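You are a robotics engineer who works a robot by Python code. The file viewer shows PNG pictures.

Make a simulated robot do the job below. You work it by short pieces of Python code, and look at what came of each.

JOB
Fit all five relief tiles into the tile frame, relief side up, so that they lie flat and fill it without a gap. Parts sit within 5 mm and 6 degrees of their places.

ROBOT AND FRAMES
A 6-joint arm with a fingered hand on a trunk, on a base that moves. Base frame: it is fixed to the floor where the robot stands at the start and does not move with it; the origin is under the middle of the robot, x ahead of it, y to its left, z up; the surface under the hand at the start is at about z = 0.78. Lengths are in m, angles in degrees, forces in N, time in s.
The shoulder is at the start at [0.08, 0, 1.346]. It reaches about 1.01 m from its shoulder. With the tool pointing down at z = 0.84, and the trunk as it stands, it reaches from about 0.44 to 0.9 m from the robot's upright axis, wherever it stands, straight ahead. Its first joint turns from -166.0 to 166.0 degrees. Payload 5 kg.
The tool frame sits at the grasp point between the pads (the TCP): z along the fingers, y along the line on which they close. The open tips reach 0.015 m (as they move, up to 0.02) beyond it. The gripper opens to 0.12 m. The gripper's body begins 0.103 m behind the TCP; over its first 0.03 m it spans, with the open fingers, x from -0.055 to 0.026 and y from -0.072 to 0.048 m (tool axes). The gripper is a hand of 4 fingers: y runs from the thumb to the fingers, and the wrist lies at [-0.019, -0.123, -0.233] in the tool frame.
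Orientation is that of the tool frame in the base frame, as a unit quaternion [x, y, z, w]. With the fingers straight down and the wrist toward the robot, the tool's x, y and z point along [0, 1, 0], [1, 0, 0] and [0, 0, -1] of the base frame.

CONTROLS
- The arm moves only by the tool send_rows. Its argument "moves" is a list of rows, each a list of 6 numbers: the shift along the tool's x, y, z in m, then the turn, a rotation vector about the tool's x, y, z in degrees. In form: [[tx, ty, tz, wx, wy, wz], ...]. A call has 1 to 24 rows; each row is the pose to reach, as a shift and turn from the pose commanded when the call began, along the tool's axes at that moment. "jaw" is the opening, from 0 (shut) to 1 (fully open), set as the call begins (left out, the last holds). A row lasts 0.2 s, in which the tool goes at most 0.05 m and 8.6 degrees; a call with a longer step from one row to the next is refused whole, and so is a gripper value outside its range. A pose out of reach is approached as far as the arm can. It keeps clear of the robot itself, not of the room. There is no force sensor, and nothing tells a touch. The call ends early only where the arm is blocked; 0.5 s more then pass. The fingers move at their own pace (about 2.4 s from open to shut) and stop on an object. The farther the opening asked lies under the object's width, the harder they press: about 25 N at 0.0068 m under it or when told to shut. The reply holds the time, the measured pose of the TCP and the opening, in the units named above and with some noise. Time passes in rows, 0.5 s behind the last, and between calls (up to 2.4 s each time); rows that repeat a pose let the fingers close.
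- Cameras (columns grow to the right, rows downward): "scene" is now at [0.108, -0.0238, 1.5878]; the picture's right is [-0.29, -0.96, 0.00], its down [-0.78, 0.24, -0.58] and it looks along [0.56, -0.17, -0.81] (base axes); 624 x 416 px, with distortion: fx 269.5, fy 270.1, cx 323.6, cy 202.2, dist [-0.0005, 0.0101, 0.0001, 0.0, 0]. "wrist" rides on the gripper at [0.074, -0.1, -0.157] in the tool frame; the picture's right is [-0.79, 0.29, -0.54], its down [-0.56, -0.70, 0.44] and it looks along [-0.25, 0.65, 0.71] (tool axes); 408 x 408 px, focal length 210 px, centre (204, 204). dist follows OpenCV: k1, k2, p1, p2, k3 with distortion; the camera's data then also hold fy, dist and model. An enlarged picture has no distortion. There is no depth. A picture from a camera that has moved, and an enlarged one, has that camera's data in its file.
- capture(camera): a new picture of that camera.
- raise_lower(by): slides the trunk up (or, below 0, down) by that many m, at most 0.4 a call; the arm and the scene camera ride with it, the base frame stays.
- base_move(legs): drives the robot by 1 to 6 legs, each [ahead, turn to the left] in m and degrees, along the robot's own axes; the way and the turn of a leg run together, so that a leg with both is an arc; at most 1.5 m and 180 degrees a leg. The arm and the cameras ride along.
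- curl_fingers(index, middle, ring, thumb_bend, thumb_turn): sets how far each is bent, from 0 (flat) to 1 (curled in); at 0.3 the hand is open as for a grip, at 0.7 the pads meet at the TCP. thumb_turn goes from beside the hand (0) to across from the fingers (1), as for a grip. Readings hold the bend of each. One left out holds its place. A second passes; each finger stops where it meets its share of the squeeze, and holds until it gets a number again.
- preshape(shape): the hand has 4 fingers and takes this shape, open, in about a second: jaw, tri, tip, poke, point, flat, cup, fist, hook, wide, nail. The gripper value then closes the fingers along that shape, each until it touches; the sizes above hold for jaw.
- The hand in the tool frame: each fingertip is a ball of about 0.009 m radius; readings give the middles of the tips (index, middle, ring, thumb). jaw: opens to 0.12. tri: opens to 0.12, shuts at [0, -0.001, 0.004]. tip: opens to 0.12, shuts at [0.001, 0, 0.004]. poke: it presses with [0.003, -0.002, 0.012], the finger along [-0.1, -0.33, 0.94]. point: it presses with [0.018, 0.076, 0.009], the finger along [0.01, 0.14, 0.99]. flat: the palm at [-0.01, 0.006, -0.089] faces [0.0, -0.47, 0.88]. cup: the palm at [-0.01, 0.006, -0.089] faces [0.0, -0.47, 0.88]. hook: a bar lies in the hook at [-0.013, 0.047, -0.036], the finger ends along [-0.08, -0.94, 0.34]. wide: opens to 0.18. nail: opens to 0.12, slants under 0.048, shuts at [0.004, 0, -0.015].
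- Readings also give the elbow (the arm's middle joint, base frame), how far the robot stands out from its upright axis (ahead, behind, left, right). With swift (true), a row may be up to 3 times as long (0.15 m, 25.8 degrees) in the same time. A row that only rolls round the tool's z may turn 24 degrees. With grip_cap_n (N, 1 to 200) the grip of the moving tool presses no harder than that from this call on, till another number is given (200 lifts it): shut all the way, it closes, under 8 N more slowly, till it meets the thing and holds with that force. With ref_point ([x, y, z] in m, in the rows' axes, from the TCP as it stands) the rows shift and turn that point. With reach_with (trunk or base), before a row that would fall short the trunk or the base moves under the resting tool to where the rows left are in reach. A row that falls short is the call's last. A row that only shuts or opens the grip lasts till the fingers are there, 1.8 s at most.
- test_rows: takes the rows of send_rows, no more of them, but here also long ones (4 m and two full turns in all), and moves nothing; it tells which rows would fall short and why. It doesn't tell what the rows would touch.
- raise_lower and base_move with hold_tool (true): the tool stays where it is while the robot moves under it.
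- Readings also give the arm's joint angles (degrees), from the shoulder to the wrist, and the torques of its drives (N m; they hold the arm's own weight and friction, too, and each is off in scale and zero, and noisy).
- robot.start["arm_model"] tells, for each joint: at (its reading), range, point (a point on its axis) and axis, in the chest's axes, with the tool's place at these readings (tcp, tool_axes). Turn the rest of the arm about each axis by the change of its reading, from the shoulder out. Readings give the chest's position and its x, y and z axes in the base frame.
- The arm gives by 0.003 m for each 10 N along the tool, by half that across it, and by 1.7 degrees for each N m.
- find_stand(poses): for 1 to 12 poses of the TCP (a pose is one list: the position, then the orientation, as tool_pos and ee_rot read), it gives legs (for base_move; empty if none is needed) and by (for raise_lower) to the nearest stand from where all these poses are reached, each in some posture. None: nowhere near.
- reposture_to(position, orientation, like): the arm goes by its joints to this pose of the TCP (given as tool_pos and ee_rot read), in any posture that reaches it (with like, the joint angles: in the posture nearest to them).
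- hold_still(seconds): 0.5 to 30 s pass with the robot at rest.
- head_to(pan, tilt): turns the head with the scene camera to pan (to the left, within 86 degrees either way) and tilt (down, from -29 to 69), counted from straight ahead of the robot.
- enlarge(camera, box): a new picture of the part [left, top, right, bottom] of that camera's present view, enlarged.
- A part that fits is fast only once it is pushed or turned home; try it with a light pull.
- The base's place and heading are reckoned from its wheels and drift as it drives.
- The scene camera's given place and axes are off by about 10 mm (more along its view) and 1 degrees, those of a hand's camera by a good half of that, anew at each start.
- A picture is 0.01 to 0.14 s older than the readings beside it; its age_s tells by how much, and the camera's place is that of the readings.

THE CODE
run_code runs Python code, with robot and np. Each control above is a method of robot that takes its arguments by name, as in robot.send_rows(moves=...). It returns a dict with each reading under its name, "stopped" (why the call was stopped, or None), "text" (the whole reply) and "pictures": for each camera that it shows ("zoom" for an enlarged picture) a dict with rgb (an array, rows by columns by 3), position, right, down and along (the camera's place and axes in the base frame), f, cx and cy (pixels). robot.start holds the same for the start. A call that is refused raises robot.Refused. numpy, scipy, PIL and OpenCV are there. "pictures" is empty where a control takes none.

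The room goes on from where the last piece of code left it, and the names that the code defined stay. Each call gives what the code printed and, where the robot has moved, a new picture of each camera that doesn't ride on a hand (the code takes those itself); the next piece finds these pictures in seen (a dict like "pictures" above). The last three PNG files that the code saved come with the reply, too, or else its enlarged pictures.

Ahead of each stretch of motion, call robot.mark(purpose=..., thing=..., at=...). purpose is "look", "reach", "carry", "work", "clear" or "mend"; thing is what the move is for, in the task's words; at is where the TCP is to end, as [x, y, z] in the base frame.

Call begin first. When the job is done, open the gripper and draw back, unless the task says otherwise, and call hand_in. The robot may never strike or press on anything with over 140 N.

Request:
begin()

```text
The code runs in /workdir/runs/start0.
time: 0.0
tool_pos: [0.7043, 0.1194, 1.1034]
ee_rot: [0.707, 0.707, 0.001, 0.0]
opening: 0.1197
shape: jaw
bend: [0.3, 0.3, 0.3, 0.3, 0.97]
fingertips: [[0.0079, 0.0676, 0.0043], [-0.0147, 0.0694, 0.0046], [-0.0366, 0.0693, -0.0003], [0.0, -0.0693, 0.0017]]
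joint angles: [-11.2, 41.8, 0.0, 106.6, -7.2, -111.8, 6.3]
joint torques: [-0.47, 25.6, 0.23, 7.32, -0.11, 1.14, 0.21]
elbow: [0.3762, 0.0568, 1.0652]
trunk travel left (down, up): [-0.625, 0.215]
robot x, y, heading: [-0.0021, -0.003, 0.1]
stands out: [0.797, 0.296, 0.338, 0.338]
chest position: [0.0008, 0.0002, 1.3457]
chest axes: [[1.0, 0.0, -0.0001], [0.0, 1.0, 0.0], [0.0001, 0.0, 1.0]]
head pan, tilt: [-17.0, 54.5]
at 0 s; pictures: scene
```

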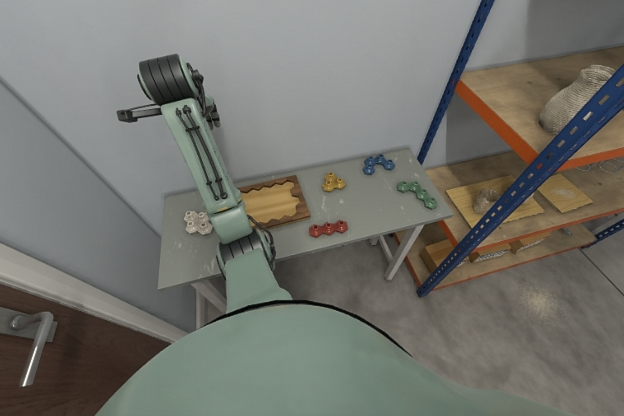

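```python
import json
print({k:v for k,v in robot.start.items() if k not in('pictures','text')})
p=robot.start['pictures']
for k in p: print(k,{a:b for a,b in p[k].items() if a!='rgb'})
from PIL import Image
def save(pic,name,scale=1):
    im=Image.fromarray(pic['rgb'] if isinstance(pic,dict) else pic)
    if scale!=1: im=im.resize((int(im.width*scale),int(im.height*scale)),Image.LANCZOS)
    im.save(name)
z1=robot.enlarge(camera='scene',box=[160,130,450,290])['pictures']['zoom']
print({a:b for a,b in z1.items() if a!='rgb'}, z1['rgb'].shape)
w0=robot.capture(camera='wrist')['pictures']['wrist']
print({a:b for a,b in w0.items() if a!='rgb'}, w0['rgb'].shape)
save(z1,'z1.png',2); save(w0,'w0.png',2)
```

```text
{'stopped': None, 'time': 0.0, 'tool_pos': [0.7043, 0.1194, 1.1034], 'ee_rot': [0.707, 0.707, 0.001, 0.0], 'opening': 0.1197, 'shape': 'jaw', 'bend': [0.3, 0.3, 0.3, 0.3, 0.97], 'fingertips': [[0.0079, 0.0676, 0.0043], [-0.0147, 0.0694, 0.0046], [-0.0366, 0.0693, -0.0003], [0.0, -0.0693, 0.0017]], 'joint angles': [-11.2, 41.8, 0.0, 106.6, -7.2, -111.8, 6.3], 'joint torques': [-0.47, 25.6, 0.23, 7.32, -0.11, 1.14, 0.21], 'elbow': [0.3762, 0.0568, 1.0652], 'trunk travel left (down, up)': [-0.625, 0.215], 'robot x, y, heading': [-0.0021, -0.003, 0.1], 'stands out': [0.797, 0.296, 0.338, 0.338], 'chest position': [0.0008, 0.0002, 1.3457], 'chest axes': [[1.0, 0.0, -0.0001], [0.0, 1.0, 0.0], [0.0001, 0.0, 1.0]], 'head pan, tilt': [-17.0, 54.5], 'arm_model': {'at': [-11.23, 41.82, 0.0, 106.57, -7.24, -111.76, 6.31], 'range': [[-164.0, 164.0], [-66.0, 124.0], [0.0, 0.0], [2.0, 147.0], [-164.0, 164.0], [-115.0, 115.0], [-172.0, 172.0]], 'point': [[0.0799, -0.0001, 0.1051], [0.0799, -0.0001, 0.0001], [0.1597, 0.0158, -0.0909], [0.3744, 0.0584, -0.2775], [0.4627, 0.0759, -0.2051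], [0.5815, 0.0995, -0.0083], [0.6236, 0.0995, -0.0642]], 'axis': [[0.0001, 0.0, -1.0], [0.1947, -0.9809, 0.0], [0.0, 0.0, 0.0], [0.1947, -0.9809, 0.0], [0.5141, 0.102, 0.8517], [0.0878, -0.9939, 0.066], [0.6018, 0.0001, -0.7986]], 'slides': [False, False, False, False, False, False, False], 'tcp': [0.7044, 0.119, -0.2413], 'tool_axes': [[-0.0001, 1.0, 0.0001], [1.0, 0.0001, 0.0], [0.0, 0.0001, -1.0]]}}
scene {'position': array([ 0.108 , -0.0238,  1.5878]), 'right': array([-2.927e-01, -9.562e-01,  1.000e-04]), 'down': array([-0.7782,  0.2382, -0.5811]), 'along': array([ 0.5557, -0.1702, -0.8138]), 'f': 269.5, 'cx': 323.6, 'cy': 202.2, 'fy': 270.1, 'dist': array([-0.0005,  0.0101,  0.0001,  0.    ,  0.    ]), 'model': 'radial', 'age_s': 0.025}
wrist {'position': array([0.6049, 0.1923, 1.2621]), 'right': array([ 0.2899, -0.7893,  0.5413]), 'down': array([-0.6993, -0.5608, -0.4434]), 'along': array([ 0.6534, -0.2499, -0.7145]), 'f': 209.7, 'cx': 204.0, 'cy': 204.0, 'age_s': 0.033}
{'position': array([ 0.108 , -0.0238,  1.5878]), 'right': array([-2.927e-01, -9.562e-01,  1.000e-04]), 'down': array([-0.7782,  0.2382, -0.5811]), 'along': array([ 0.5557, -0.1702, -0.8138]), 'f': 580.5, 'cx': 351.8, 'cy': 190.1, 'age_s': 0.025} (414, 624, 3)
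{'position': array([0.6049, 0.1923, 1.2621]), 'right': array([ 0.2899, -0.7893,  0.5413]), 'down': array([-0.6993, -0.5608, -0.4434]), 'along': array([ 0.6534, -0.2499, -0.7145]), 'f': 209.7, 'cx': 204.0, 'cy': 204.0, 'age_s': 0.033} (408, 408, 3)
at 0 s; pictures: z1.png, w0.png
```

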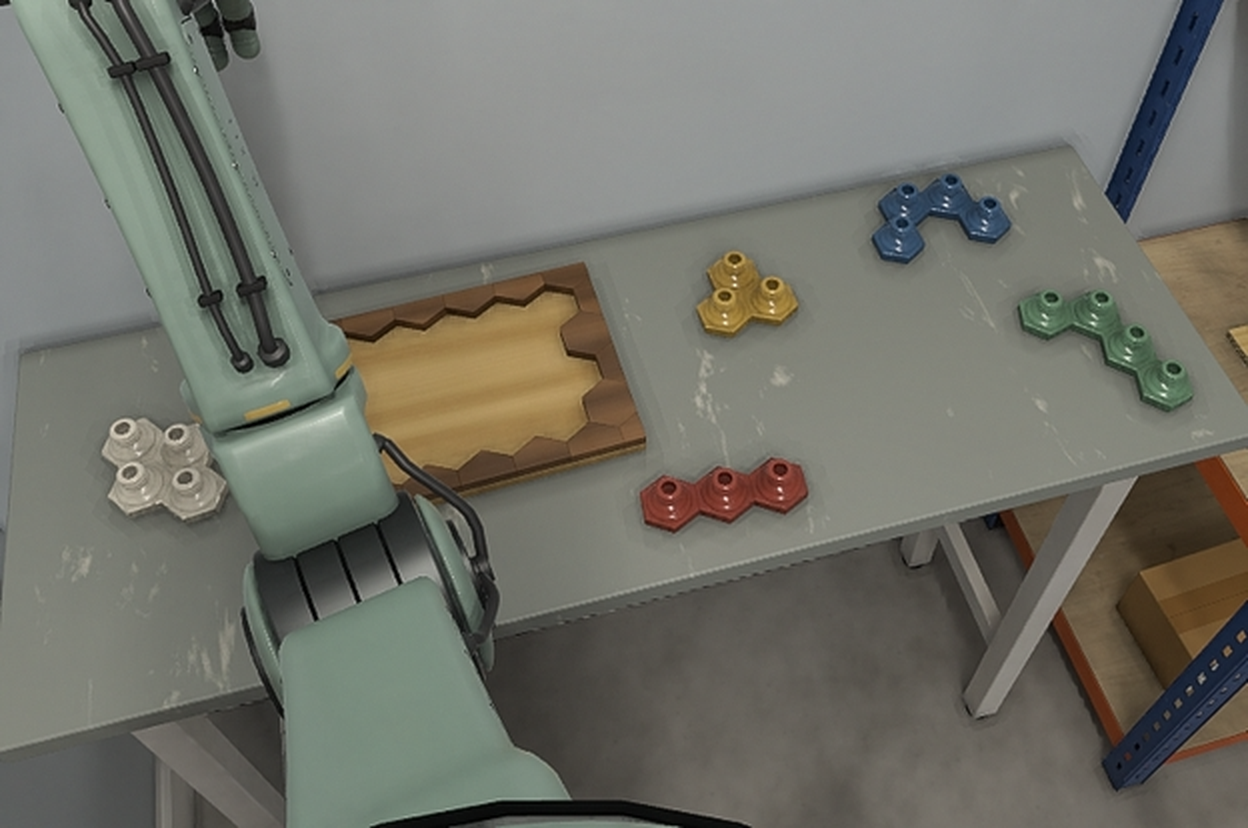

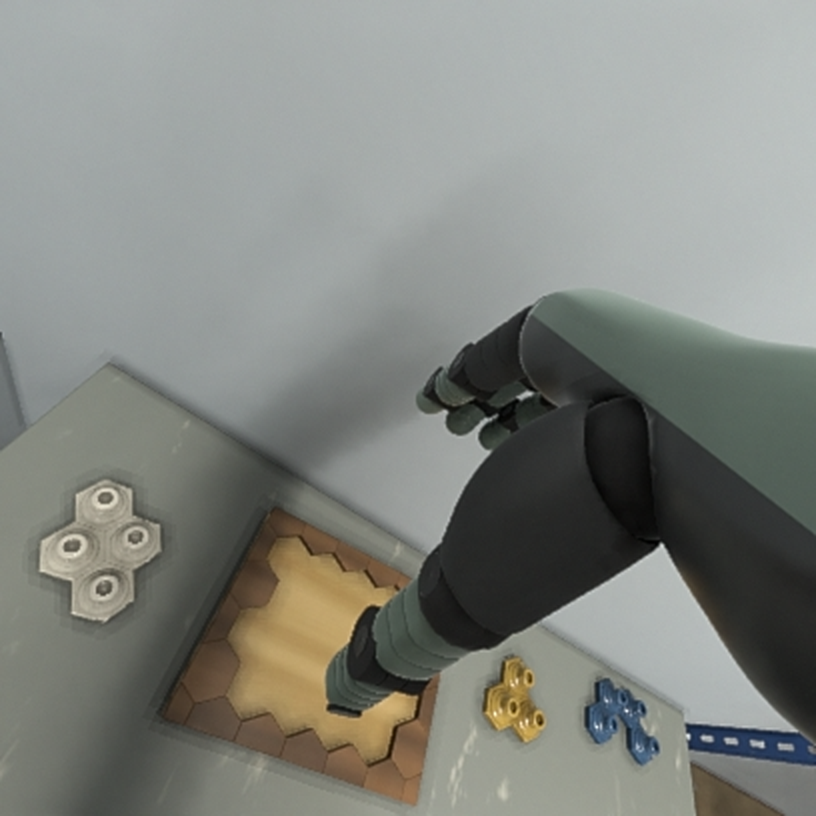

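```python
def zoom(cam,box):
    return robot.enlarge(camera=cam,box=box)['pictures']['zoom']
Z={}
Z['s_frame']=zoom('scene',[225,168,329,237])
Z['w_frame']=zoom('wrist',[70,245,230,405])
Z['w_white']=zoom('wrist',[10,235,90,315])
for k in Z: print(k,Z[k]['rgb'].shape,Z[k]['f'],Z[k]['cx'],Z[k]['cy']); save(Z[k],k+'.png',2)
```

```text
s_frame (414, 624, 3) 1617.4 591.3 204.8
w_frame (408, 408, 3) 534.8 341.7 -104.5
w_white (408, 408, 3) 1069.7 989.4 -158.1
at 0 s; pictures: s_frame.png, w_frame.png, w_white.png
```

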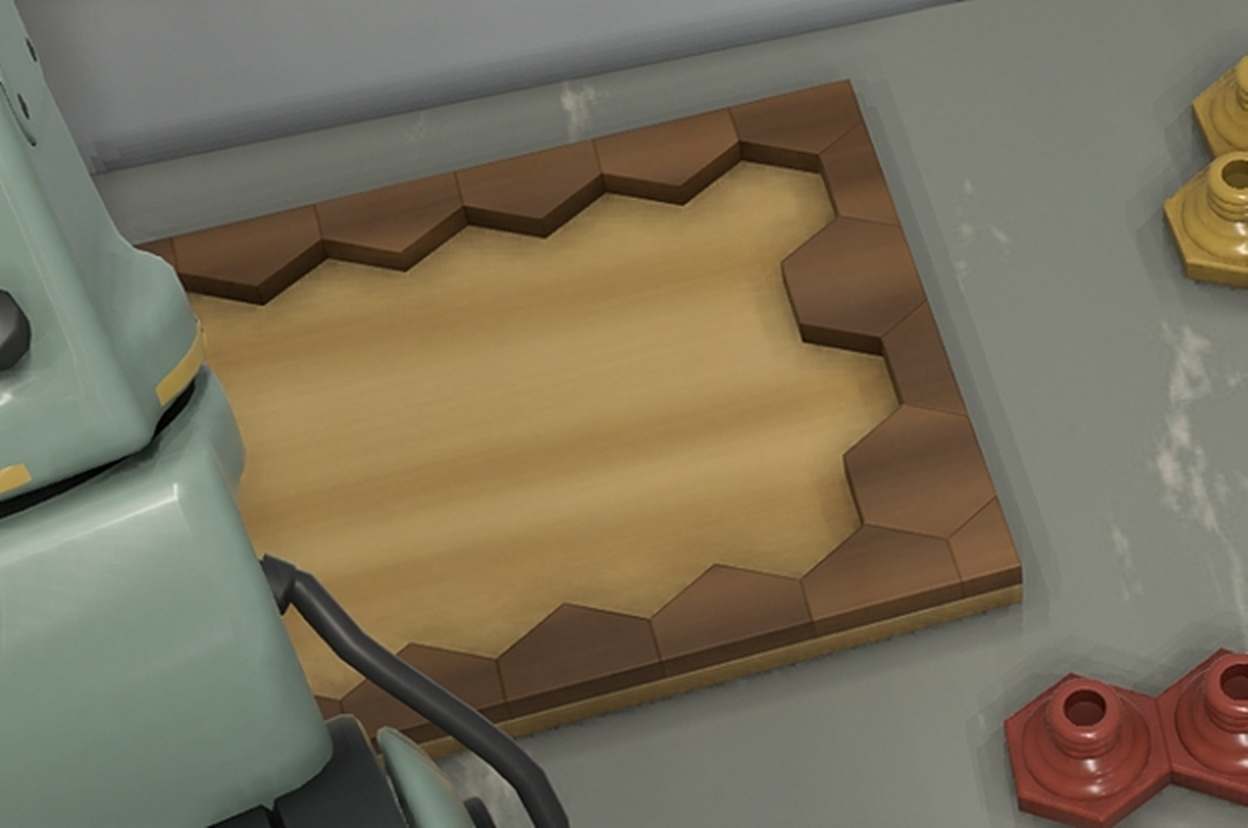

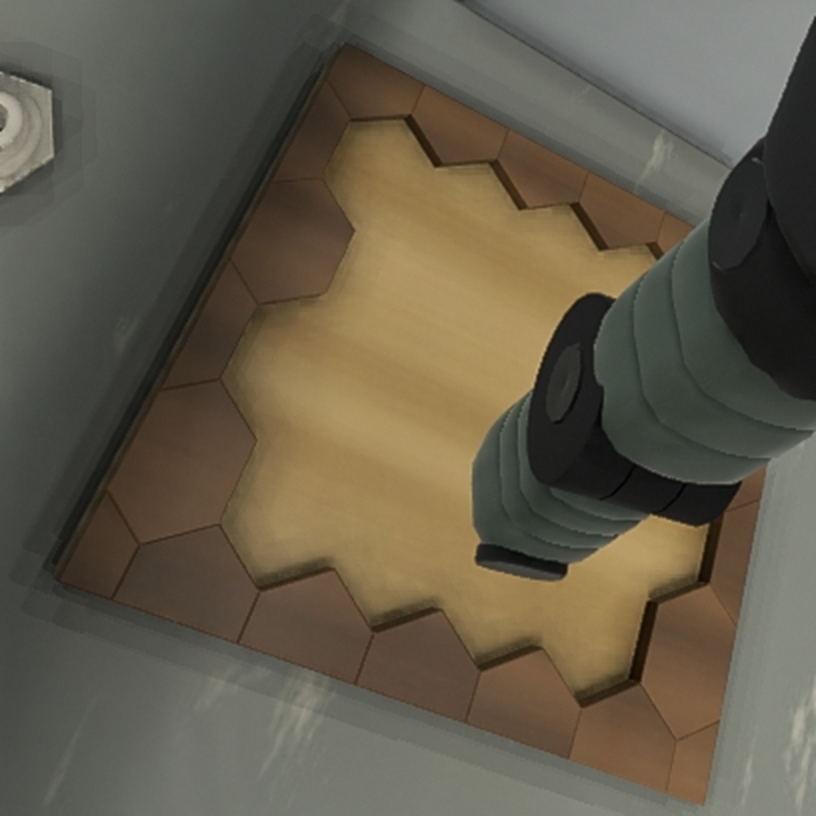

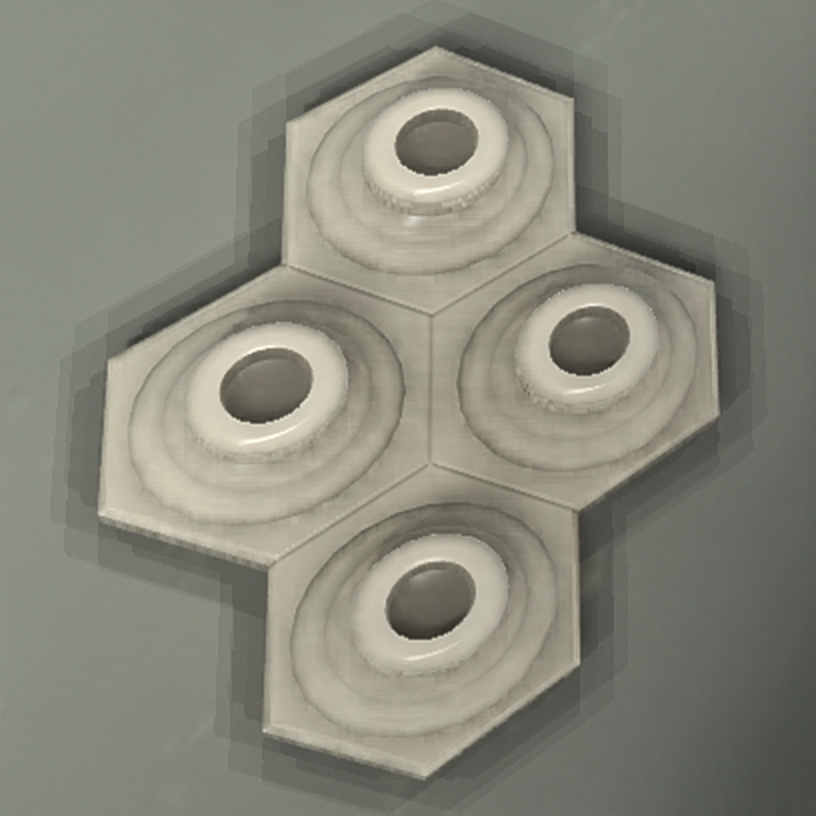

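```python
Z['s_yr']=zoom('scene',[285,170,389,239])
Z['s_bg']=zoom('scene',[345,146,449,215])
Z['s_white']=zoom('scene',[150,188,254,257])
for k in ['s_yr','s_bg','s_white']: print(k,Z[k]['rgb'].shape,Z[k]['f'],Z[k]['cx'],Z[k]['cy']); save(Z[k],k+'.png',2)
```

```text
s_yr (414, 624, 3) 1617.4 231.6 193.1
s_bg (414, 624, 3) 1618.7 -128.9 337.0
s_white (414, 624, 3) 1618.7 1041.3 85.2
at 0 s; pictures: s_yr.png, s_bg.png, s_white.png
```

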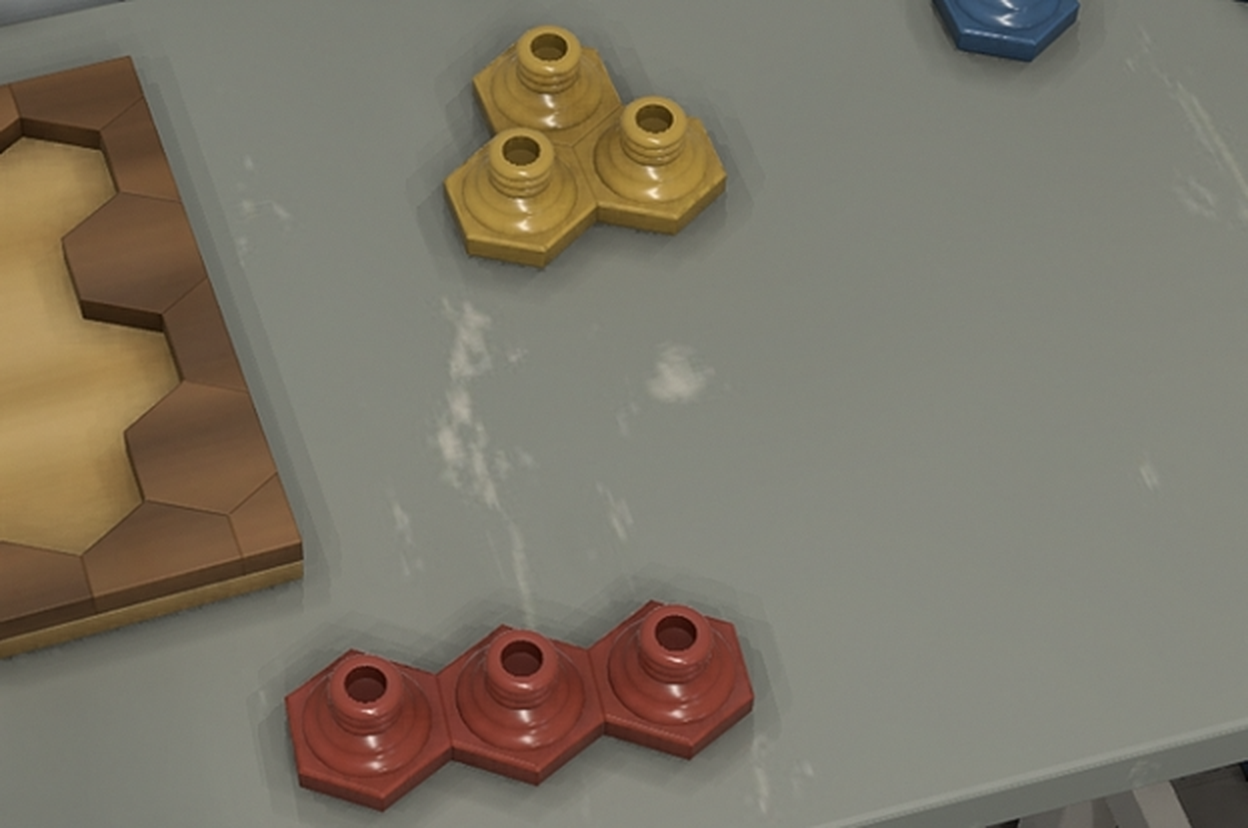

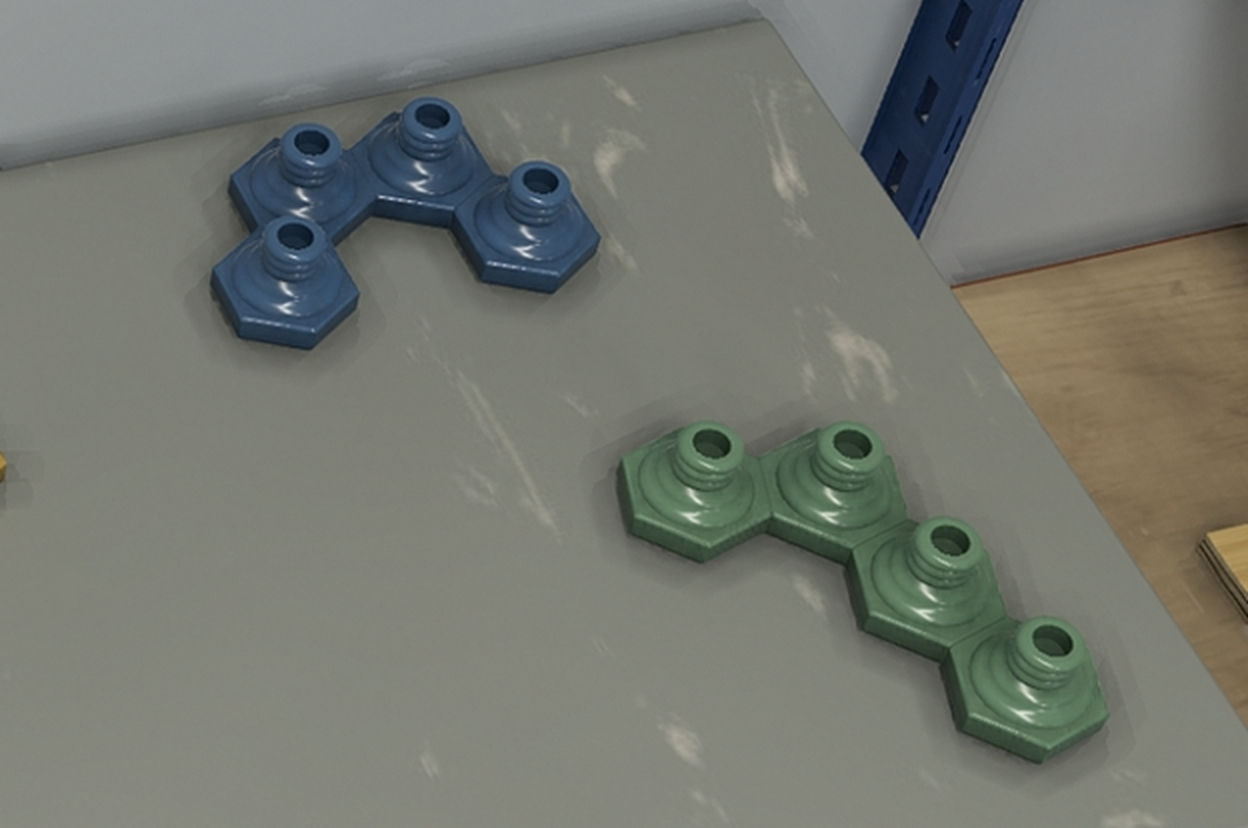

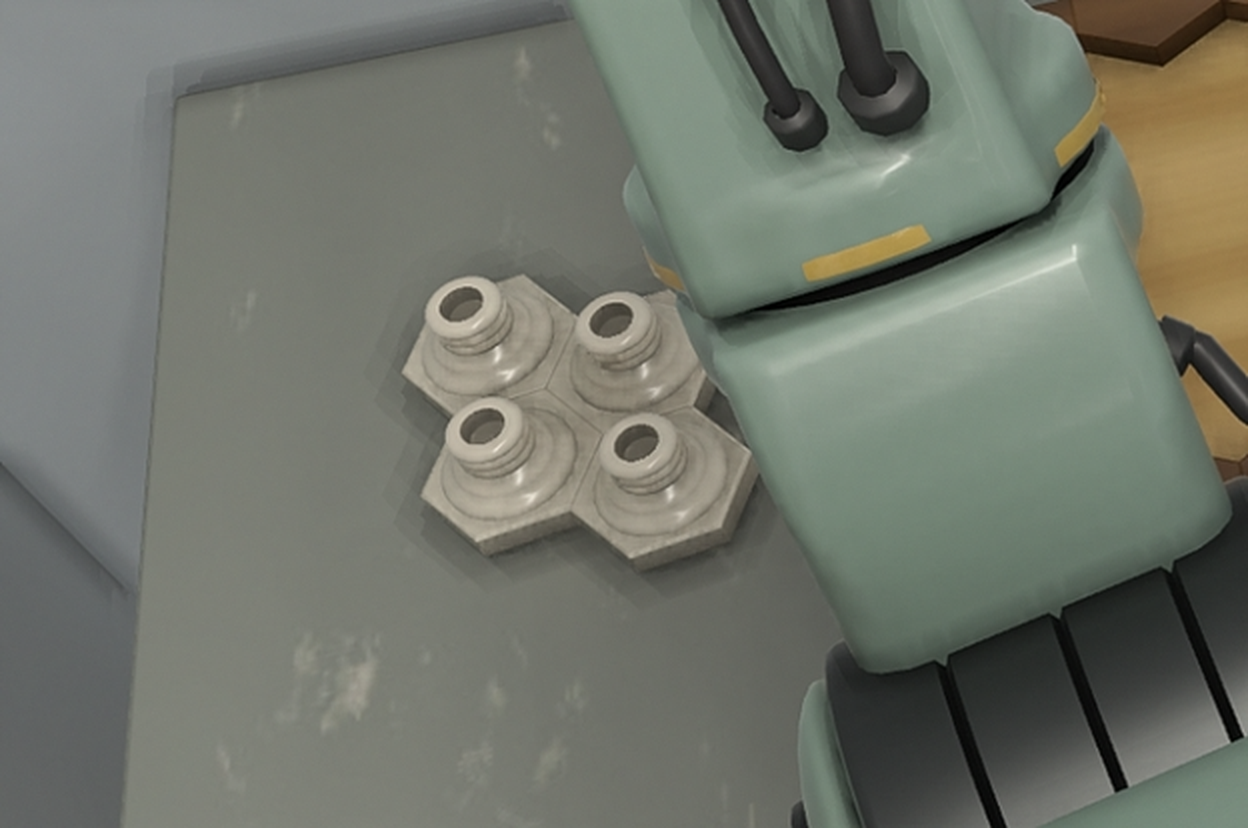

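```python
from scipy.spatial.transform import Rotation as Rot
from scipy.optimize import least_squares
import cv2
np.set_printoptions(precision=4,suppress=True,linewidth=150)
def ray(pic,u,v):
    d=np.array(pic['along'])+np.array(pic['right'])*(u-pic['cx'])/pic['f']+np.array(pic['down'])*(v-pic['cy'])/pic['f']
    return np.array(pic['position']),d/np.linalg.norm(d)
def onz(pic,u,v,z):
    o,d=ray(pic,u,v); return o+d*(z-o[2])/d[2]
def tri(rays):
    A=np.zeros((3,3));b=np.zeros(3)
    for o,d in rays:
        M=np.eye(3)-np.outer(d,d);A+=M;b+=M@o
    X=np.linalg.solve(A,b)
    return X,[np.linalg.norm(np.cross(X-o,d)) for o,d in rays]
holes={'white':('s_white',[(462,304),(610,320),(482,426),(635,443)]),
'yellow':('s_yr',[(548,46),(653,118),(521,151)]),
'red':('s_yr',[(365,684),(521,658),(676,632)]),
'blue':('s_bg',[(295,236),(311,142),(432,116),(541,180)]),
'green':('s_bg',[(711,443),(852,444),(950,540),(1052,640)])}
for k,(pn,pts) in holes.items():
    P=np.array([onz(Z[pn],u/2,v/2,0.815) for u,v in pts]);print(k,P,np.linalg.norm(np.diff(P,axis=0),axis=1))
wh=[(437,141),(589,341),(266,385),(430,600)]
for a,b in zip(holes['white'][1],wh):
    print(tri([ray(Z['s_white'],a[0]/2,a[1]/2),ray(Z['w_white'],b[0]/2,b[1]/2)]))
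for a,b in [((1022,567),(704,804)),((863,524),(640,682)),((844,456),(654,603)),((901,405),(710,583)),((323,240),(496,160)),((262,288),(440,162)),((497,659),(372,631))]:
    print(tri([ray(Z['s_frame'],a[0]/2,a[1]/2),ray(Z['w_frame'],b[0]/2,b[1]/2)]))
for u,v in [(20,352),(1070,143),(1248,437),(0,750)]:
    print(onz(z1,u/2,v/2,0.78))
```

```text
white [[0.7261 0.2698 0.815 ]
 [0.7082 0.2297 0.815 ]
 [0.6824 0.2651 0.815 ]
 [0.6643 0.2247 0.815 ]] [0.0439 0.0438 0.0442]
yellow [[ 0.7547 -0.25    0.815 ]
 [ 0.7167 -0.2722  0.815 ]
 [ 0.716  -0.2287  0.815 ]] [0.044  0.0434]
red [[ 0.5472 -0.1301  0.815 ]
 [ 0.5426 -0.1737  0.815 ]
 [ 0.5379 -0.2175  0.815 ]] [0.0439 0.0441]
blue [[ 0.7503 -0.4082  0.815 ]
 [ 0.7881 -0.4298  0.815 ]
 [ 0.7875 -0.4732  0.815 ]
 [ 0.7498 -0.4954  0.815 ]] [0.0436 0.0434 0.0437]
green [[ 0.632  -0.4974  0.815 ]
 [ 0.6189 -0.5389  0.815 ]
 [ 0.5765 -0.5491  0.815 ]
 [ 0.5342 -0.5592  0.815 ]] [0.0435 0.0436 0.0434]
(array([0.7102, 0.2628, 0.8347]), [np.float64(0.0004921395673421082), np.float64(0.0004921395673422462)])
(array([0.6945, 0.2243, 0.8324]), [np.float64(0.00037769103115940095), np.float64(0.0003776910311593369)])
(array([0.6685, 0.258 , 0.8336]), [np.float64(6.700791286438508e-05), np.float64(6.700791286420296e-05)])
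(array([0.6528, 0.2194, 0.8311]), [np.float64(9.62605203473881e-05), np.float64(9.626052034748854e-05)])
(array([ 0.6026, -0.1279,  0.8078]), [np.float64(0.0016375130869345344), np.float64(0.0016375130869345116)])
(array([ 0.6285, -0.0872,  0.8094]), [np.float64(0.0009220542734044056), np.float64(0.0009220542734043907)])
(array([ 0.6539, -0.087 ,  0.8072]), [np.float64(0.0002153733252284129), np.float64(0.00021537332522845925)])
(array([ 0.667 , -0.1082,  0.8088]), [np.float64(0.0011175180461133773), np.float64(0.0011175180461135594)])
(array([0.7755, 0.048 , 0.8107]), [np.float64(0.0014631595649584087), np.float64(0.0014631595649583016)])
(array([0.7644, 0.0692, 0.8076]), [np.float64(0.002071778763681968), np.float64(0.0020717787636822384)])
(array([0.6122, 0.0222, 0.8115]), [np.float64(5.1204491762369236e-05), np.float64(5.120449176248669e-05)])
[0.8625 0.3671 0.78  ]
[ 0.8313 -0.6289  0.78  ]
[ 0.4728 -0.6059  0.78  ]
[0.5004 0.3685 0.78  ]
at 0 s; pictures: none, as the robot has not moved
```

```python
import itertools
S3=np.sqrt(3)
# frame coords: a along base +x (far), b along base +y (left); unit pitch
cells=[]
for r in range(4):
    n=5 if r%2==0 else 4
    for c in range(n):
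        cells.append(((1.5-r)*S3/2, ((n-1)/2-c)))
cells=np.array(cells)
names=[(r,c) for r in range(4) for c in range(5 if r%2==0 else 4)]
def R2(a): 
    a=np.radians(a); return np.array([[np.cos(a),-np.sin(a)],[np.sin(a),np.cos(a)]])
tileP={k:np.array([onz(Z[pn],u/2,v/2,0.833)[:2] for u,v in pts]) for k,(pn,pts) in holes.items()}
shape={};yaw0={}
for k,P in tileP.items():
    d=P[1]-P[0]; a=np.degrees(np.arctan2(d[1],d[0]))
    y=(a-90+30)%60-30   # lattice dirs at 90+60k
    Q=(P-P[0])@R2(y)/np.linalg.norm(d)
    Q=np.c_[np.round(Q[:,0]/(S3/2))*S3/2,np.round(Q[:,1]*2)/2]
    shape[k]=Q-Q.mean(0);yaw0[k]=y
    print(k,round(y,1),P.mean(0),Q.tolist())
pl={}
for k,Q in shape.items():
    pl[k]={}
    for rot in range(-120,181,60):
        Qr=Q@R2(rot).T
        for c in cells:
            T=Qr-Qr[0]+c
            D=np.linalg.norm(T[:,None]-cells[None],axis=2)
            if (D.min(1)<1e-3).all():
                idx=tuple(D.argmin(1)); pl[k].setdefault(frozenset(idx),[]).append((rot,idx))
sols=[]
def rec(ks,used,cur):
    if not ks: sols.append(dict(cur));return
    for s in pl[ks[0]]:
        if not s&used: rec(ks[1:],used|s,cur+[(ks[0],s)])
rec(list(shape),frozenset(),[])
print(len(sols))
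for s in sols:
    g={}
    for k,v in s.items():
        for i in v:g[names[i]]=k[0].upper()
    for r in range(4): print((' ' if r%2 else '')+' '.join(g[(r,c)] for c in range(5 if r%2==0 else 4)))
    print({k:[round(r-yaw0[k]) for r,_ in pl[k][v]] for k,v in s.items()})
```

```text
white -24.1 [0.6815 0.241 ] [[0.0, 0.0], [0.0, -1.0], [-0.8660254037844386, -0.5], [-0.8660254037844386, -1.5]]
yellow 0.2 [ 0.7147 -0.245 ] [[0.0, 0.0], [-0.8660254037844386, -0.5], [-0.8660254037844386, 0.5]]
red -6.1 [ 0.5325 -0.1702] [[0.0, 0.0], [-0.0, -1.0], [0.0, -2.0]]
blue 0.3 [ 0.7535 -0.4417] [[0.0, 0.0], [0.8660254037844386, -0.5], [0.8660254037844386, -1.5], [-0.0, -2.0]]
green -17.5 [ 0.5791 -0.5242] [[0.0, 0.0], [-0.0, -1.0], [-0.8660254037844386, -1.5], [-1.7320508075688772, -2.0]]
1
Y Y R R R
 Y G G G
B G B W W
 B B W W
{'white': [-96, 84], 'yellow': [-60, 60, 180], 'red': [6, 186], 'blue': [180], 'green': [78]}
at 0 s; pictures: none, as the robot has not moved
```

```python
AM=robot.start['arm_model']
q0=np.array(AM['at']);PT=np.array(AM['point']);AX=np.array(AM['axis']);RG=np.array(AM['range'])
T0R=np.array(AM['tool_axes']).T;T0p=np.array(AM['tcp'])
JI=[0,1,3,4,5,6]
def fk(q,chest=np.array([0.0008,0.0002,1.3457])):
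    R=np.eye(3);t=np.zeros(3);pts={}
    for j in JI:
        pts[j]=R@PT[j]+t+chest
        Rj=Rot.from_rotvec(AX[j]/np.linalg.norm(AX[j])*np.radians(q[j]-q0[j])).as_matrix()
        t=t+R@(PT[j]-Rj@PT[j]);R=R@Rj
    return R@T0p+t+chest,R@T0R,pts
RD=np.array([[0,1,0],[1,0,0],[0,0,-1.]]).T
def Rz(a): return Rot.from_euler('z',a,degrees=True).as_matrix()
def Rtool(psi): return Rz(psi)@RD
def ik(p,R,qi,chest=np.array([0.0008,0.0002,1.3457])):
    def f(x):
        q=np.zeros(7);q[JI]=x;pp,RR,_=fk(q,chest)
        return np.r_[(pp-p)*1000,Rot.from_matrix(RR@R.T).as_rotvec()*300]
    x0=np.clip(np.array(qi)[JI],RG[JI,0]+.01,RG[JI,1]-.01)
    s=least_squares(f,x0,bounds=(RG[JI,0],RG[JI,1]),xtol=1e-6,ftol=1e-6,max_nfev=60)
    q=np.zeros(7);q[JI]=s.x
    return q,np.linalg.norm(s.fun)
def scan(p,dz=0,dx=0,psis=range(0,181,15)):
    ch=np.array([0.0008+dx,0.0002,1.3457+dz]);out={}
    for sg in(1,-1):
        q=q0.copy()
        for psi in psis:
            q,e=ik(np.array(p),Rtool(sg*psi),q,ch)
            if e<1: out[sg*psi]=q.copy()
    return out
pl_={'white':[0.68,0.24],'yellow':[0.715,-0.245],'red':[0.535,-0.17],'blue':[0.77,-0.43],'green':[0.57,-0.53],'F_white':[0.65,-0.06],'F_yel':[0.74,0.05],'F_red':[0.75,-0.05],'F_blue':[0.635,0.035],'F_green':[0.71,0.0]}
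for dz in(0,-0.1):
  for k,v in pl_.items():
    for z in (0.825,0.90):
        o=scan(v+[z],dz); print(dz,k,z,sorted(o))
```

```text
0 white 0.825 [-90, -75, -60, -45, -30, -15, 0, 15, 30, 45, 60, 75, 90, 105, 120]
0 white 0.9 [-105, -75, -60, -45, -30, -15, 0, 15, 30, 45, 60, 75, 90, 105, 120, 135]
0 yellow 0.825 [-120, -105, -90, -75, -60, -45, -30, -15, 0, 15, 30, 45, 60]
0 yellow 0.9 [-120, -105, -90, -75, -60, -45, -30, -15, 0, 15, 30, 45, 60]
0 red 0.825 [-105, -90, -75, -60, -45, -30, -15, 0, 15, 30, 45, 60]
0 red 0.9 [-90, -75, -60, -45, -30, -15, 0, 15, 30, 45]
0 blue 0.825 [-30]
0 blue 0.9 []
0 green 0.825 [-120, -105, -90, -75, -60, -45, -30, -15, 0, 15]
0 green 0.9 [-135, -120, -105, -90, -75, -60, -45, -30, -15, 0, 15]
0 F_white 0.825 [-105, -90, -75, -60, -45, -30, -15, 0, 15, 30, 45, 60, 75, 90, 105, 120, 135, 150]
0 F_white 0.9 [-75, -60, -45, -30, -15, 0, 15, 30, 45, 60, 75]
0 F_yel 0.825 [-105, -90, -75, -60, -45, -30, -15, 0, 15, 30, 45, 60, 75, 90]
0 F_yel 0.9 [-105, -90, -75, -60, -45, -30, -15, 0, 15, 30, 45, 60, 75, 90, 105]
0 F_red 0.825 [-105, -90, -75, -60, -45, -30, -15, 0, 15, 30, 45, 60, 75]
0 F_red 0.9 [-120, -105, -90, -75, -60, -45, -30, -15, 0, 15, 30, 45, 60, 75, 90]
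0 F_blue 0.825 [-90, -75, -60, -45, -30, -15, 0, 15, 30, 45, 60, 75, 90, 105]
0 F_blue 0.9 [-75, -60, -45, -30, -15, 0, 15, 30, 45, 60, 75, 90]
0 F_green 0.825 [-120, -105, -90, -75, -60, -45, -30, -15, 0, 15, 30, 45, 60, 75, 90, 105]
0 F_green 0.9 [-90, -75, -60, -45, -30, -15, 0, 15, 30, 45, 60, 75, 90, 105, 120]
-0.1 white 0.825 [-75, -60, -45, -30, -15, 0, 15, 30, 45, 60, 75, 90, 105, 120, 135]
-0.1 white 0.9 [-45, -30, -15, 0, 15, 30, 45, 60, 75, 90, 105, 150]
-0.1 yellow 0.825 [-135, -120, -105, -90, -75, -60, -45, -30, -15, 0, 15, 30, 45, 60, 75]
-0.1 yellow 0.9 [-105, -90, -75, -60, -45, -30, -15, 0, 15, 30, 45, 60, 75]
-0.1 red 0.825 [-75, -60, -45, -30, -15, 0, 15, 30, 45]
-0.1 red 0.9 [-45, -30, -15, 0, 15]
-0.1 blue 0.825 [-75, -60, -45, -30, -15, 0]
-0.1 blue 0.9 [-90, -75, -60, -45, -30, -15, 0]
-0.1 green 0.825 [-135, -120, -105, -90, -75, -60, -45, -30, -15, 0, 15, 30]
-0.1 green 0.9 [-150, -135, -120, -105, -90, -75, -60, -45, -30, -15, 0, 15, 30]
-0.1 F_white 0.825 [-75, -60, -45, -30, -15, 0, 15, 30, 45, 60, 75]
-0.1 F_white 0.9 [-60, -45, -30, -15, 0, 15, 30, 45]
-0.1 F_yel 0.825 [-120, -105, -90, -75, -60, -45, -30, -15, 0, 15, 30, 45, 60, 75, 90, 105]
-0.1 F_yel 0.9 [-75, -60, -45, -30, -15, 0, 15, 30, 45, 60, 75, 90, 105, 120]
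-0.1 F_red 0.825 [-120, -105, -90, -75, -60, -45, -30, -15, 0, 15, 30, 45, 60, 75, 90]
-0.1 F_red 0.9 [-75, -60, -45, -30, -15, 0, 15, 30, 45, 60, 75, 90, 105]
-0.1 F_blue 0.825 [-60, -45, -30, -15, 0, 15, 30, 45, 60, 75]
-0.1 F_blue 0.9 [-45, -30, -15, 0, 15, 30, 45, 60]
-0.1 F_green 0.825 [-90, -75, -60, -45, -30, -15, 0, 15, 30, 45, 60, 75, 90, 105, 120]
-0.1 F_green 0.9 [-60, -45, -30, -15, 0, 15, 30, 45, 60, 75]
at 0 s; pictures: none, as the robot has not moved
```

```python
def outline(C):
    # C: cell centres in unit pitch; returns CCW vertices (unit pitch) and outward-offset directions (per unit offset)
    E=[]
    for c in C:
        for k in range(6):
            n=R2(30+60*k)@[1,0]
            if np.linalg.norm(C-(c+n),axis=1).min()>0.1:
                E.append((c+R2(60*k)@[1/S3,0],c+R2(60*k+60)@[1/S3,0],n))
    o=[E.pop(0)]
    while E:
        i=int(np.argmin([np.linalg.norm(e[0]-o[-1][1]) for e in E]));o.append(E.pop(i))
    V=np.array([e[0] for e in o]);N=np.array([e[2] for e in o])
    Np=np.roll(N,1,0);O=(N+Np)/(1+(N*Np).sum(1))[:,None]
    return V,O,N
OUT={k:outline(Q) for k,Q in shape.items()};OUT['frame']=outline(cells)
def camT(pic,c=None):
    R=np.array([pic['right'],pic['down'],pic['along']]).T
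    U,_,Vt=np.linalg.svd(R);R=U@Vt;o=np.array(pic['position'],float)
    if c is not None:
        o=o+R@c[3:6];R=R@Rot.from_rotvec(c[:3]).as_matrix()
    return R,o
def proj(pic,X,c=None):
    R,o=camT(pic,c);Y=(np.atleast_2d(X)-o)@R
    return np.c_[pic['cx']+pic['f']*Y[:,0]/Y[:,2],pic['cy']+pic['f']*Y[:,1]/Y[:,2]]
def place(V,x,y,yaw,z): 
    W=V@R2(yaw).T+[x,y];return np.c_[W,np.full(len(W),z)]
man={'s_frame':('frame',[(262,288),(323,240),(404,253),(464,206),(543,220),(603,174),(682,187),(741,141),(819,155),(837,215),(782,264),(801,326),(882,338),(901,405),(844,456),(863,524),(802,579),(716,564),(651,618),(565,603),(497,659),(411,643),(341,699)]),
'w_frame':('frame',[(350,121),(411,115),(440,162),(496,160),(526,205),(578,202),(607,248),(656,242),(326,178),(354,231),(324,294),(258,304),(220,379),(257,440),(220,524),(258,589),(331,567),(372,631),(441,608),(479,669),(543,647),(583,707),(640,682),(654,603),(710,583),(722,520)]),
'w_white':('white',[(436,46),(574,98),(575,232),(716,282),(719,413),(578,511),(580,663),(426,775),(264,731),(270,562),(99,513),(108,358),(285,265),(287,123)]),
's_white':('white',[(525,275),(403,371),(421,494),(480,543),(573,513),(634,558),(723,530),(752,454),(695,406),(578,315)]),
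's_yr':('red',[(354,650),(286,698),(300,768),(383,794),(452,748),(537,770),(605,722),(689,743),(754,696),(735,624),(653,601),(589,648),(503,626),(437,672)]),
's_bg':('green',[(618,460),(630,516),(700,545),(772,515),(852,548),(864,612),(947,648),(962,712),(1040,746),(1108,708),(890,455),(760,459)])}
def unpack(x):
    d=dict(cs=x[0:6],cw=x[6:12],p=x[12],gf=x[13],gt=x[14],zt=x[15],t=x[16],H=x[17],zf=x[18],frame=x[19:22])
    for i,k in enumerate(shape): d[k]=x[22+3*i:25+3*i]
    return d
x0=np.r_[np.zeros(12),0.043,0.0005,0.0005,0.795,0.008,0.033,0.809,0.69,-0.003,-2]
for k in shape: x0=np.r_[x0,tileP[k].mean(0),yaw0[k]]
def model(d,k):
    V,O,N=OUT[k]
    if k=='frame': return place(V*d['p']+O*d['gf'],*d['frame'],d['zf'])
    return place(V*d['p']-O*d['gt'],*d[k],d['zt']+d['t'])
d=unpack(x0);assoc={}
for pn,(k,pts) in man.items():
    uv=proj(Z[pn],model(d,k));pts=np.array(pts)/2
    D=np.linalg.norm(pts[:,None]-uv[None],axis=2);assoc[pn]=D.argmin(1);print(pn,assoc[pn],D.min(1).max())
hobs=[(pn,k,np.array(pts)/2) for k,(pn,pts) in holes.items()]+[('w_white','white',np.array(wh)/2)]
def res(x):
    d=unpack(x);r=[]
    for pn,(k,pts) in man.items():
        r.append((proj(Z[pn],model(d,k)[assoc[pn]],d['cs'] if pn[0]=='s' else d['cw'])-np.array(pts)/2).ravel()/0.7)
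    for pn,k,pts in hobs:
        r.append((proj(Z[pn],place(shape[k]*d['p'],*d[k],d['zt']+d['H']),d['cs'] if pn[0]=='s' else d['cw'])-pts).ravel()/0.7)
    r+= [d['cs'][:3]/0.012,d['cs'][3:]/0.008,d['cw'][:3]/0.007,d['cw'][3:]/0.004,[(d['t']-0.008)/0.0002]]
    return np.concatenate(r)
s=least_squares(res,x0,x_scale='jac');d=unpack(s.x);print(np.sqrt(np.mean(s.fun**2)))
sd=unpack(np.sqrt(np.diag(np.linalg.inv(s.jac.T@s.jac))))
for k in d:print(k,np.round(d[k],5),np.round(sd[k],5))
D0=d
```

```text
s_frame [31 30 29 28 27 26 25 24 23 23 21 20 19 18 17 16 15 14 13 12 11 10  9] 19.341523727892014
w_frame [ 1  0 31 30 29 28 28 26  2  3  4  5  6  7  8  9 10 11 12 13 14 15 16 17 19 19] 18.047017711386655
w_white [ 1  0 13 12 11 10  9  8  7  6  5  4  3  2] 11.638946043264282
s_white [ 0  2  4  5  6  7  8  9 10 13] 12.41198622068134
s_yr [ 0  1  2  3  4  5  6  7  8  9 10 11 12 13] 10.837297031201725
s_bg [ 1  2  3  4  5  6  7  8  9 10 15 17] 15.079887324909636
4.665631636738712
cs [ 0.0114  0.0108 -0.0167 -0.0095  0.0096 -0.0034] [0.002  0.0036 0.0047 0.0057 0.0045 0.0069]
cw [ 0.0057 -0.0072  0.0045  0.0032  0.0002  0.0013] [0.004  0.0035 0.0043 0.0037 0.0037 0.0039]
p 0.04414 0.00063
gf -0.00075 0.00011
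gt 0.00079 6e-05
zt 0.78508 0.00846
t 0.008 0.0002
H 0.02929 0.00042
zf 0.80433 0.00831
frame [0.6969 0.0015 1.0611] [0.0048 0.0044 0.3296]
white [  0.6874   0.2453 -22.4523] [0.0047 0.0041 0.3312]
yellow [ 0.7334 -0.2518  1.6076] [0.0056 0.0069 0.7269]
red [ 0.5434 -0.176  -5.4289] [0.0042 0.0059 0.3572]
blue [ 0.7789 -0.457   0.8039] [0.0066 0.0096 0.5205]
green [  0.5995  -0.5442 -16.2233] [0.0057 0.0106 0.3657]
at 0 s; pictures: none, as the robot has not moved
```

```python
for it in range(2):
    for pn,(k,pts) in man.items():
        uv=proj(Z[pn],model(d,k),d['cs'] if pn[0]=='s' else d['cw']);pts=np.array(pts)/2
        D=np.linalg.norm(pts[:,None]-uv[None],axis=2);assoc[pn]=D.argmin(1);print(pn,assoc[pn],D.min(1).round(1))
    s=least_squares(res,s.x,x_scale='jac',loss='soft_l1');d=unpack(s.x);print(np.sqrt(np.mean(s.fun**2)))
sd=unpack(np.sqrt(np.diag(np.linalg.inv(s.jac.T@s.jac))))
for k in d:print(k,np.round(d[k],5),np.round(sd[k],5))
D0=d
```

```text
s_frame [31 30 29 28 27 26 25 24 23 22 21 20 19 18 17 16 15 14 13 12 11 10  9] [1.  1.9 1.8 3.1 2.9 3.6 3.7 4.3 3.4 2.6 1.1 2.3 3.9 2.  2.3 2.  0.7 0.4 0.6 1.1 1.4 2.  2. ]
w_frame [ 1  0 31 30 29 28 27 26  2  3  4  5  6  7  8  9 10 11 12 13 14 15 16 17 18 19] [3.2 2.1 4.2 2.9 5.3 4.  5.7 5.2 1.  3.1 2.6 1.6 1.7 0.9 1.1 1.4 0.3 1.5 1.7 3.3 3.  4.9 6.  4.6 5.7 2.4]
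w_white [ 1  0 13 12 11 10  9  8  7  6  5  4  3  2] [0.7 0.4 0.4 0.7 0.7 0.4 0.7 0.5 0.6 1.3 0.2 1.2 1.1 1.3]
s_white [ 0  2  4  5  6  7  8  9 10 13] [1.6 2.2 1.3 1.2 1.3 0.4 1.5 1.6 0.5 1.9]
s_yr [ 0  1  2  3  4  5  6  7  8  9 10 11 12 13] [1.5 1.  1.5 1.4 1.7 0.8 1.2 2.  0.5 0.7 0.6 1.1 1.  0.9]
s_bg [ 1  2  3  4  5  6  7  8  9 10 15 17] [2.5 1.6 3.5 1.5 1.3 1.3 1.1 1.9 2.6 3.4 1.4 2.8]
1.1949753153046898
s_frame [31 30 29 28 27 26 25 24 23 22 21 20 19 18 17 16 15 14 13 12 11 10  9] [2.3 0.1 1.5 0.3 0.3 0.3 0.3 0.4 0.  1.3 1.  0.8 0.4 1.5 0.5 1.1 0.4 0.2 0.5 0.1 0.2 0.2 0.7]
w_frame [ 1  0 31 30 29 28 27 26  2  3  4  5  6  7  8  9 10 11 12 13 14 15 16 17 18 19] [1.2 0.4 1.7 0.2 1.9 0.1 1.3 0.3 2.1 0.7 0.9 0.6 0.3 0.3 0.8 0.4 1.5 0.3 0.2 0.6 0.5 1.6 0.9 1.2 1.1 4. ]
w_white [ 1  0 13 12 11 10  9  8  7  6  5  4  3  2] [0.2 0.6 0.5 1.1 0.7 0.4 0.5 0.1 0.6 1.4 0.2 1.1 1.5 0.7]
s_white [ 0  2  4  5  6  7  8  9 10 13] [0.3 1.  1.  1.2 1.4 1.2 1.2 1.2 0.4 2.1]
s_yr [ 0  1  2  3  4  5  6  7  8  9 10 11 12 13] [1.4 0.8 1.9 1.9 1.3 1.1 1.  2.2 0.6 0.4 0.7 0.9 1.2 0.8]
s_bg [ 1  2  3  4  5  6  7  8  9 10 15 17] [2.5 1.3 3.6 1.3 1.  1.6 0.8 2.5 3.5 3.4 0.5 2.7]
1.194975319548563
cs [ 0.0051  0.0008 -0.0181 -0.0003  0.004   0.0009] [0.0024 0.0042 0.0057 0.006  0.0049 0.007 ]
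cw [-0.     -0.0017  0.0042  0.0008 -0.0006 -0.0001] [0.0045 0.0041 0.0052 0.0038 0.0038 0.0039]
p 0.04388 0.00064
gf 0.00029 0.00014
gt 0.00071 7e-05
zt 0.78619 0.00865
t 0.008 0.0002
H 0.02922 0.00046
zf 0.80496 0.00849
frame [0.6959 0.0019 1.8858] [0.0049 0.0045 0.3897]
white [  0.6856   0.2448 -22.6397] [0.0048 0.0043 0.3896]
yellow [ 0.7313 -0.2498  1.8737] [0.0059 0.007  0.7802]
red [ 0.5429 -0.176  -5.1843] [0.0046 0.006  0.4423]
blue [ 0.7761 -0.4521  1.0315] [0.007  0.0097 0.5657]
green [  0.599   -0.5398 -15.847 ] [0.0063 0.0108 0.465 ]
at 0 s; pictures: none, as the robot has not moved
```

```python
LOG=[]
def show(r,keys=('stopped','time','tool_pos','ee_rot','opening','bend','fingertips','joint angles','chest position')):
    LOG.append(r)
    for k in keys: print(k,r.get(k))
robot.mark(purpose='reach',thing='white relief tile',at=[0.675,0.262,0.812])
r=robot.preshape(shape='tri');show(r)
print(r['text'])
w=robot.capture(camera='wrist')['pictures']['wrist'];save(w,'w.png',2)
```

```text
stopped None
time 0.9
tool_pos [0.7042, 0.1194, 1.1034]
ee_rot [0.707, 0.707, 0.001, 0.0]
opening 0.1186
bend [0.31, 0.3, 0.94, 0.3, 0.97]
fingertips [[0.0105, 0.0675, 0.004], [-0.0109, 0.0695, 0.0047], [-0.0324, -0.0081, -0.063], [-0.0005, -0.0697, 0.0023]]
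joint angles [-11.2, 41.8, 0.0, 106.6, -7.3, -111.8, 6.3]
chest position [0.0008, 0.0002, 1.3457]
time: 0.9
tool_pos: [0.7042, 0.1194, 1.1034]
ee_rot: [0.707, 0.707, 0.001, 0.0]
opening: 0.1186
shape: tri
bend: [0.31, 0.3, 0.94, 0.3, 0.97]
fingertips: [[0.0105, 0.0675, 0.004], [-0.0109, 0.0695, 0.0047], [-0.0324, -0.0081, -0.063], [-0.0005, -0.0697, 0.0023]]
joint angles: [-11.2, 41.8, 0.0, 106.6, -7.3, -111.8, 6.3]
joint torques: [-0.37, 26.09, 0.76, 6.16, 0.07, 1.3, 0.08]
elbow: [0.375, 0.0611, 1.0678]
trunk travel left (down, up): [-0.625, 0.215]
robot x, y, heading: [-0.0021, -0.003, 0.1]
stands out: [0.796, 0.296, 0.338, 0.338]
chest position: [0.0008, 0.0002, 1.3457]
chest axes: [[1.0, 0.0, -0.0001], [0.0, 1.0, 0.0], [0.0001, 0.0, 1.0]]
head pan, tilt: [-17.0, 54.5]
at 1 s; pictures: scene, w.png
```

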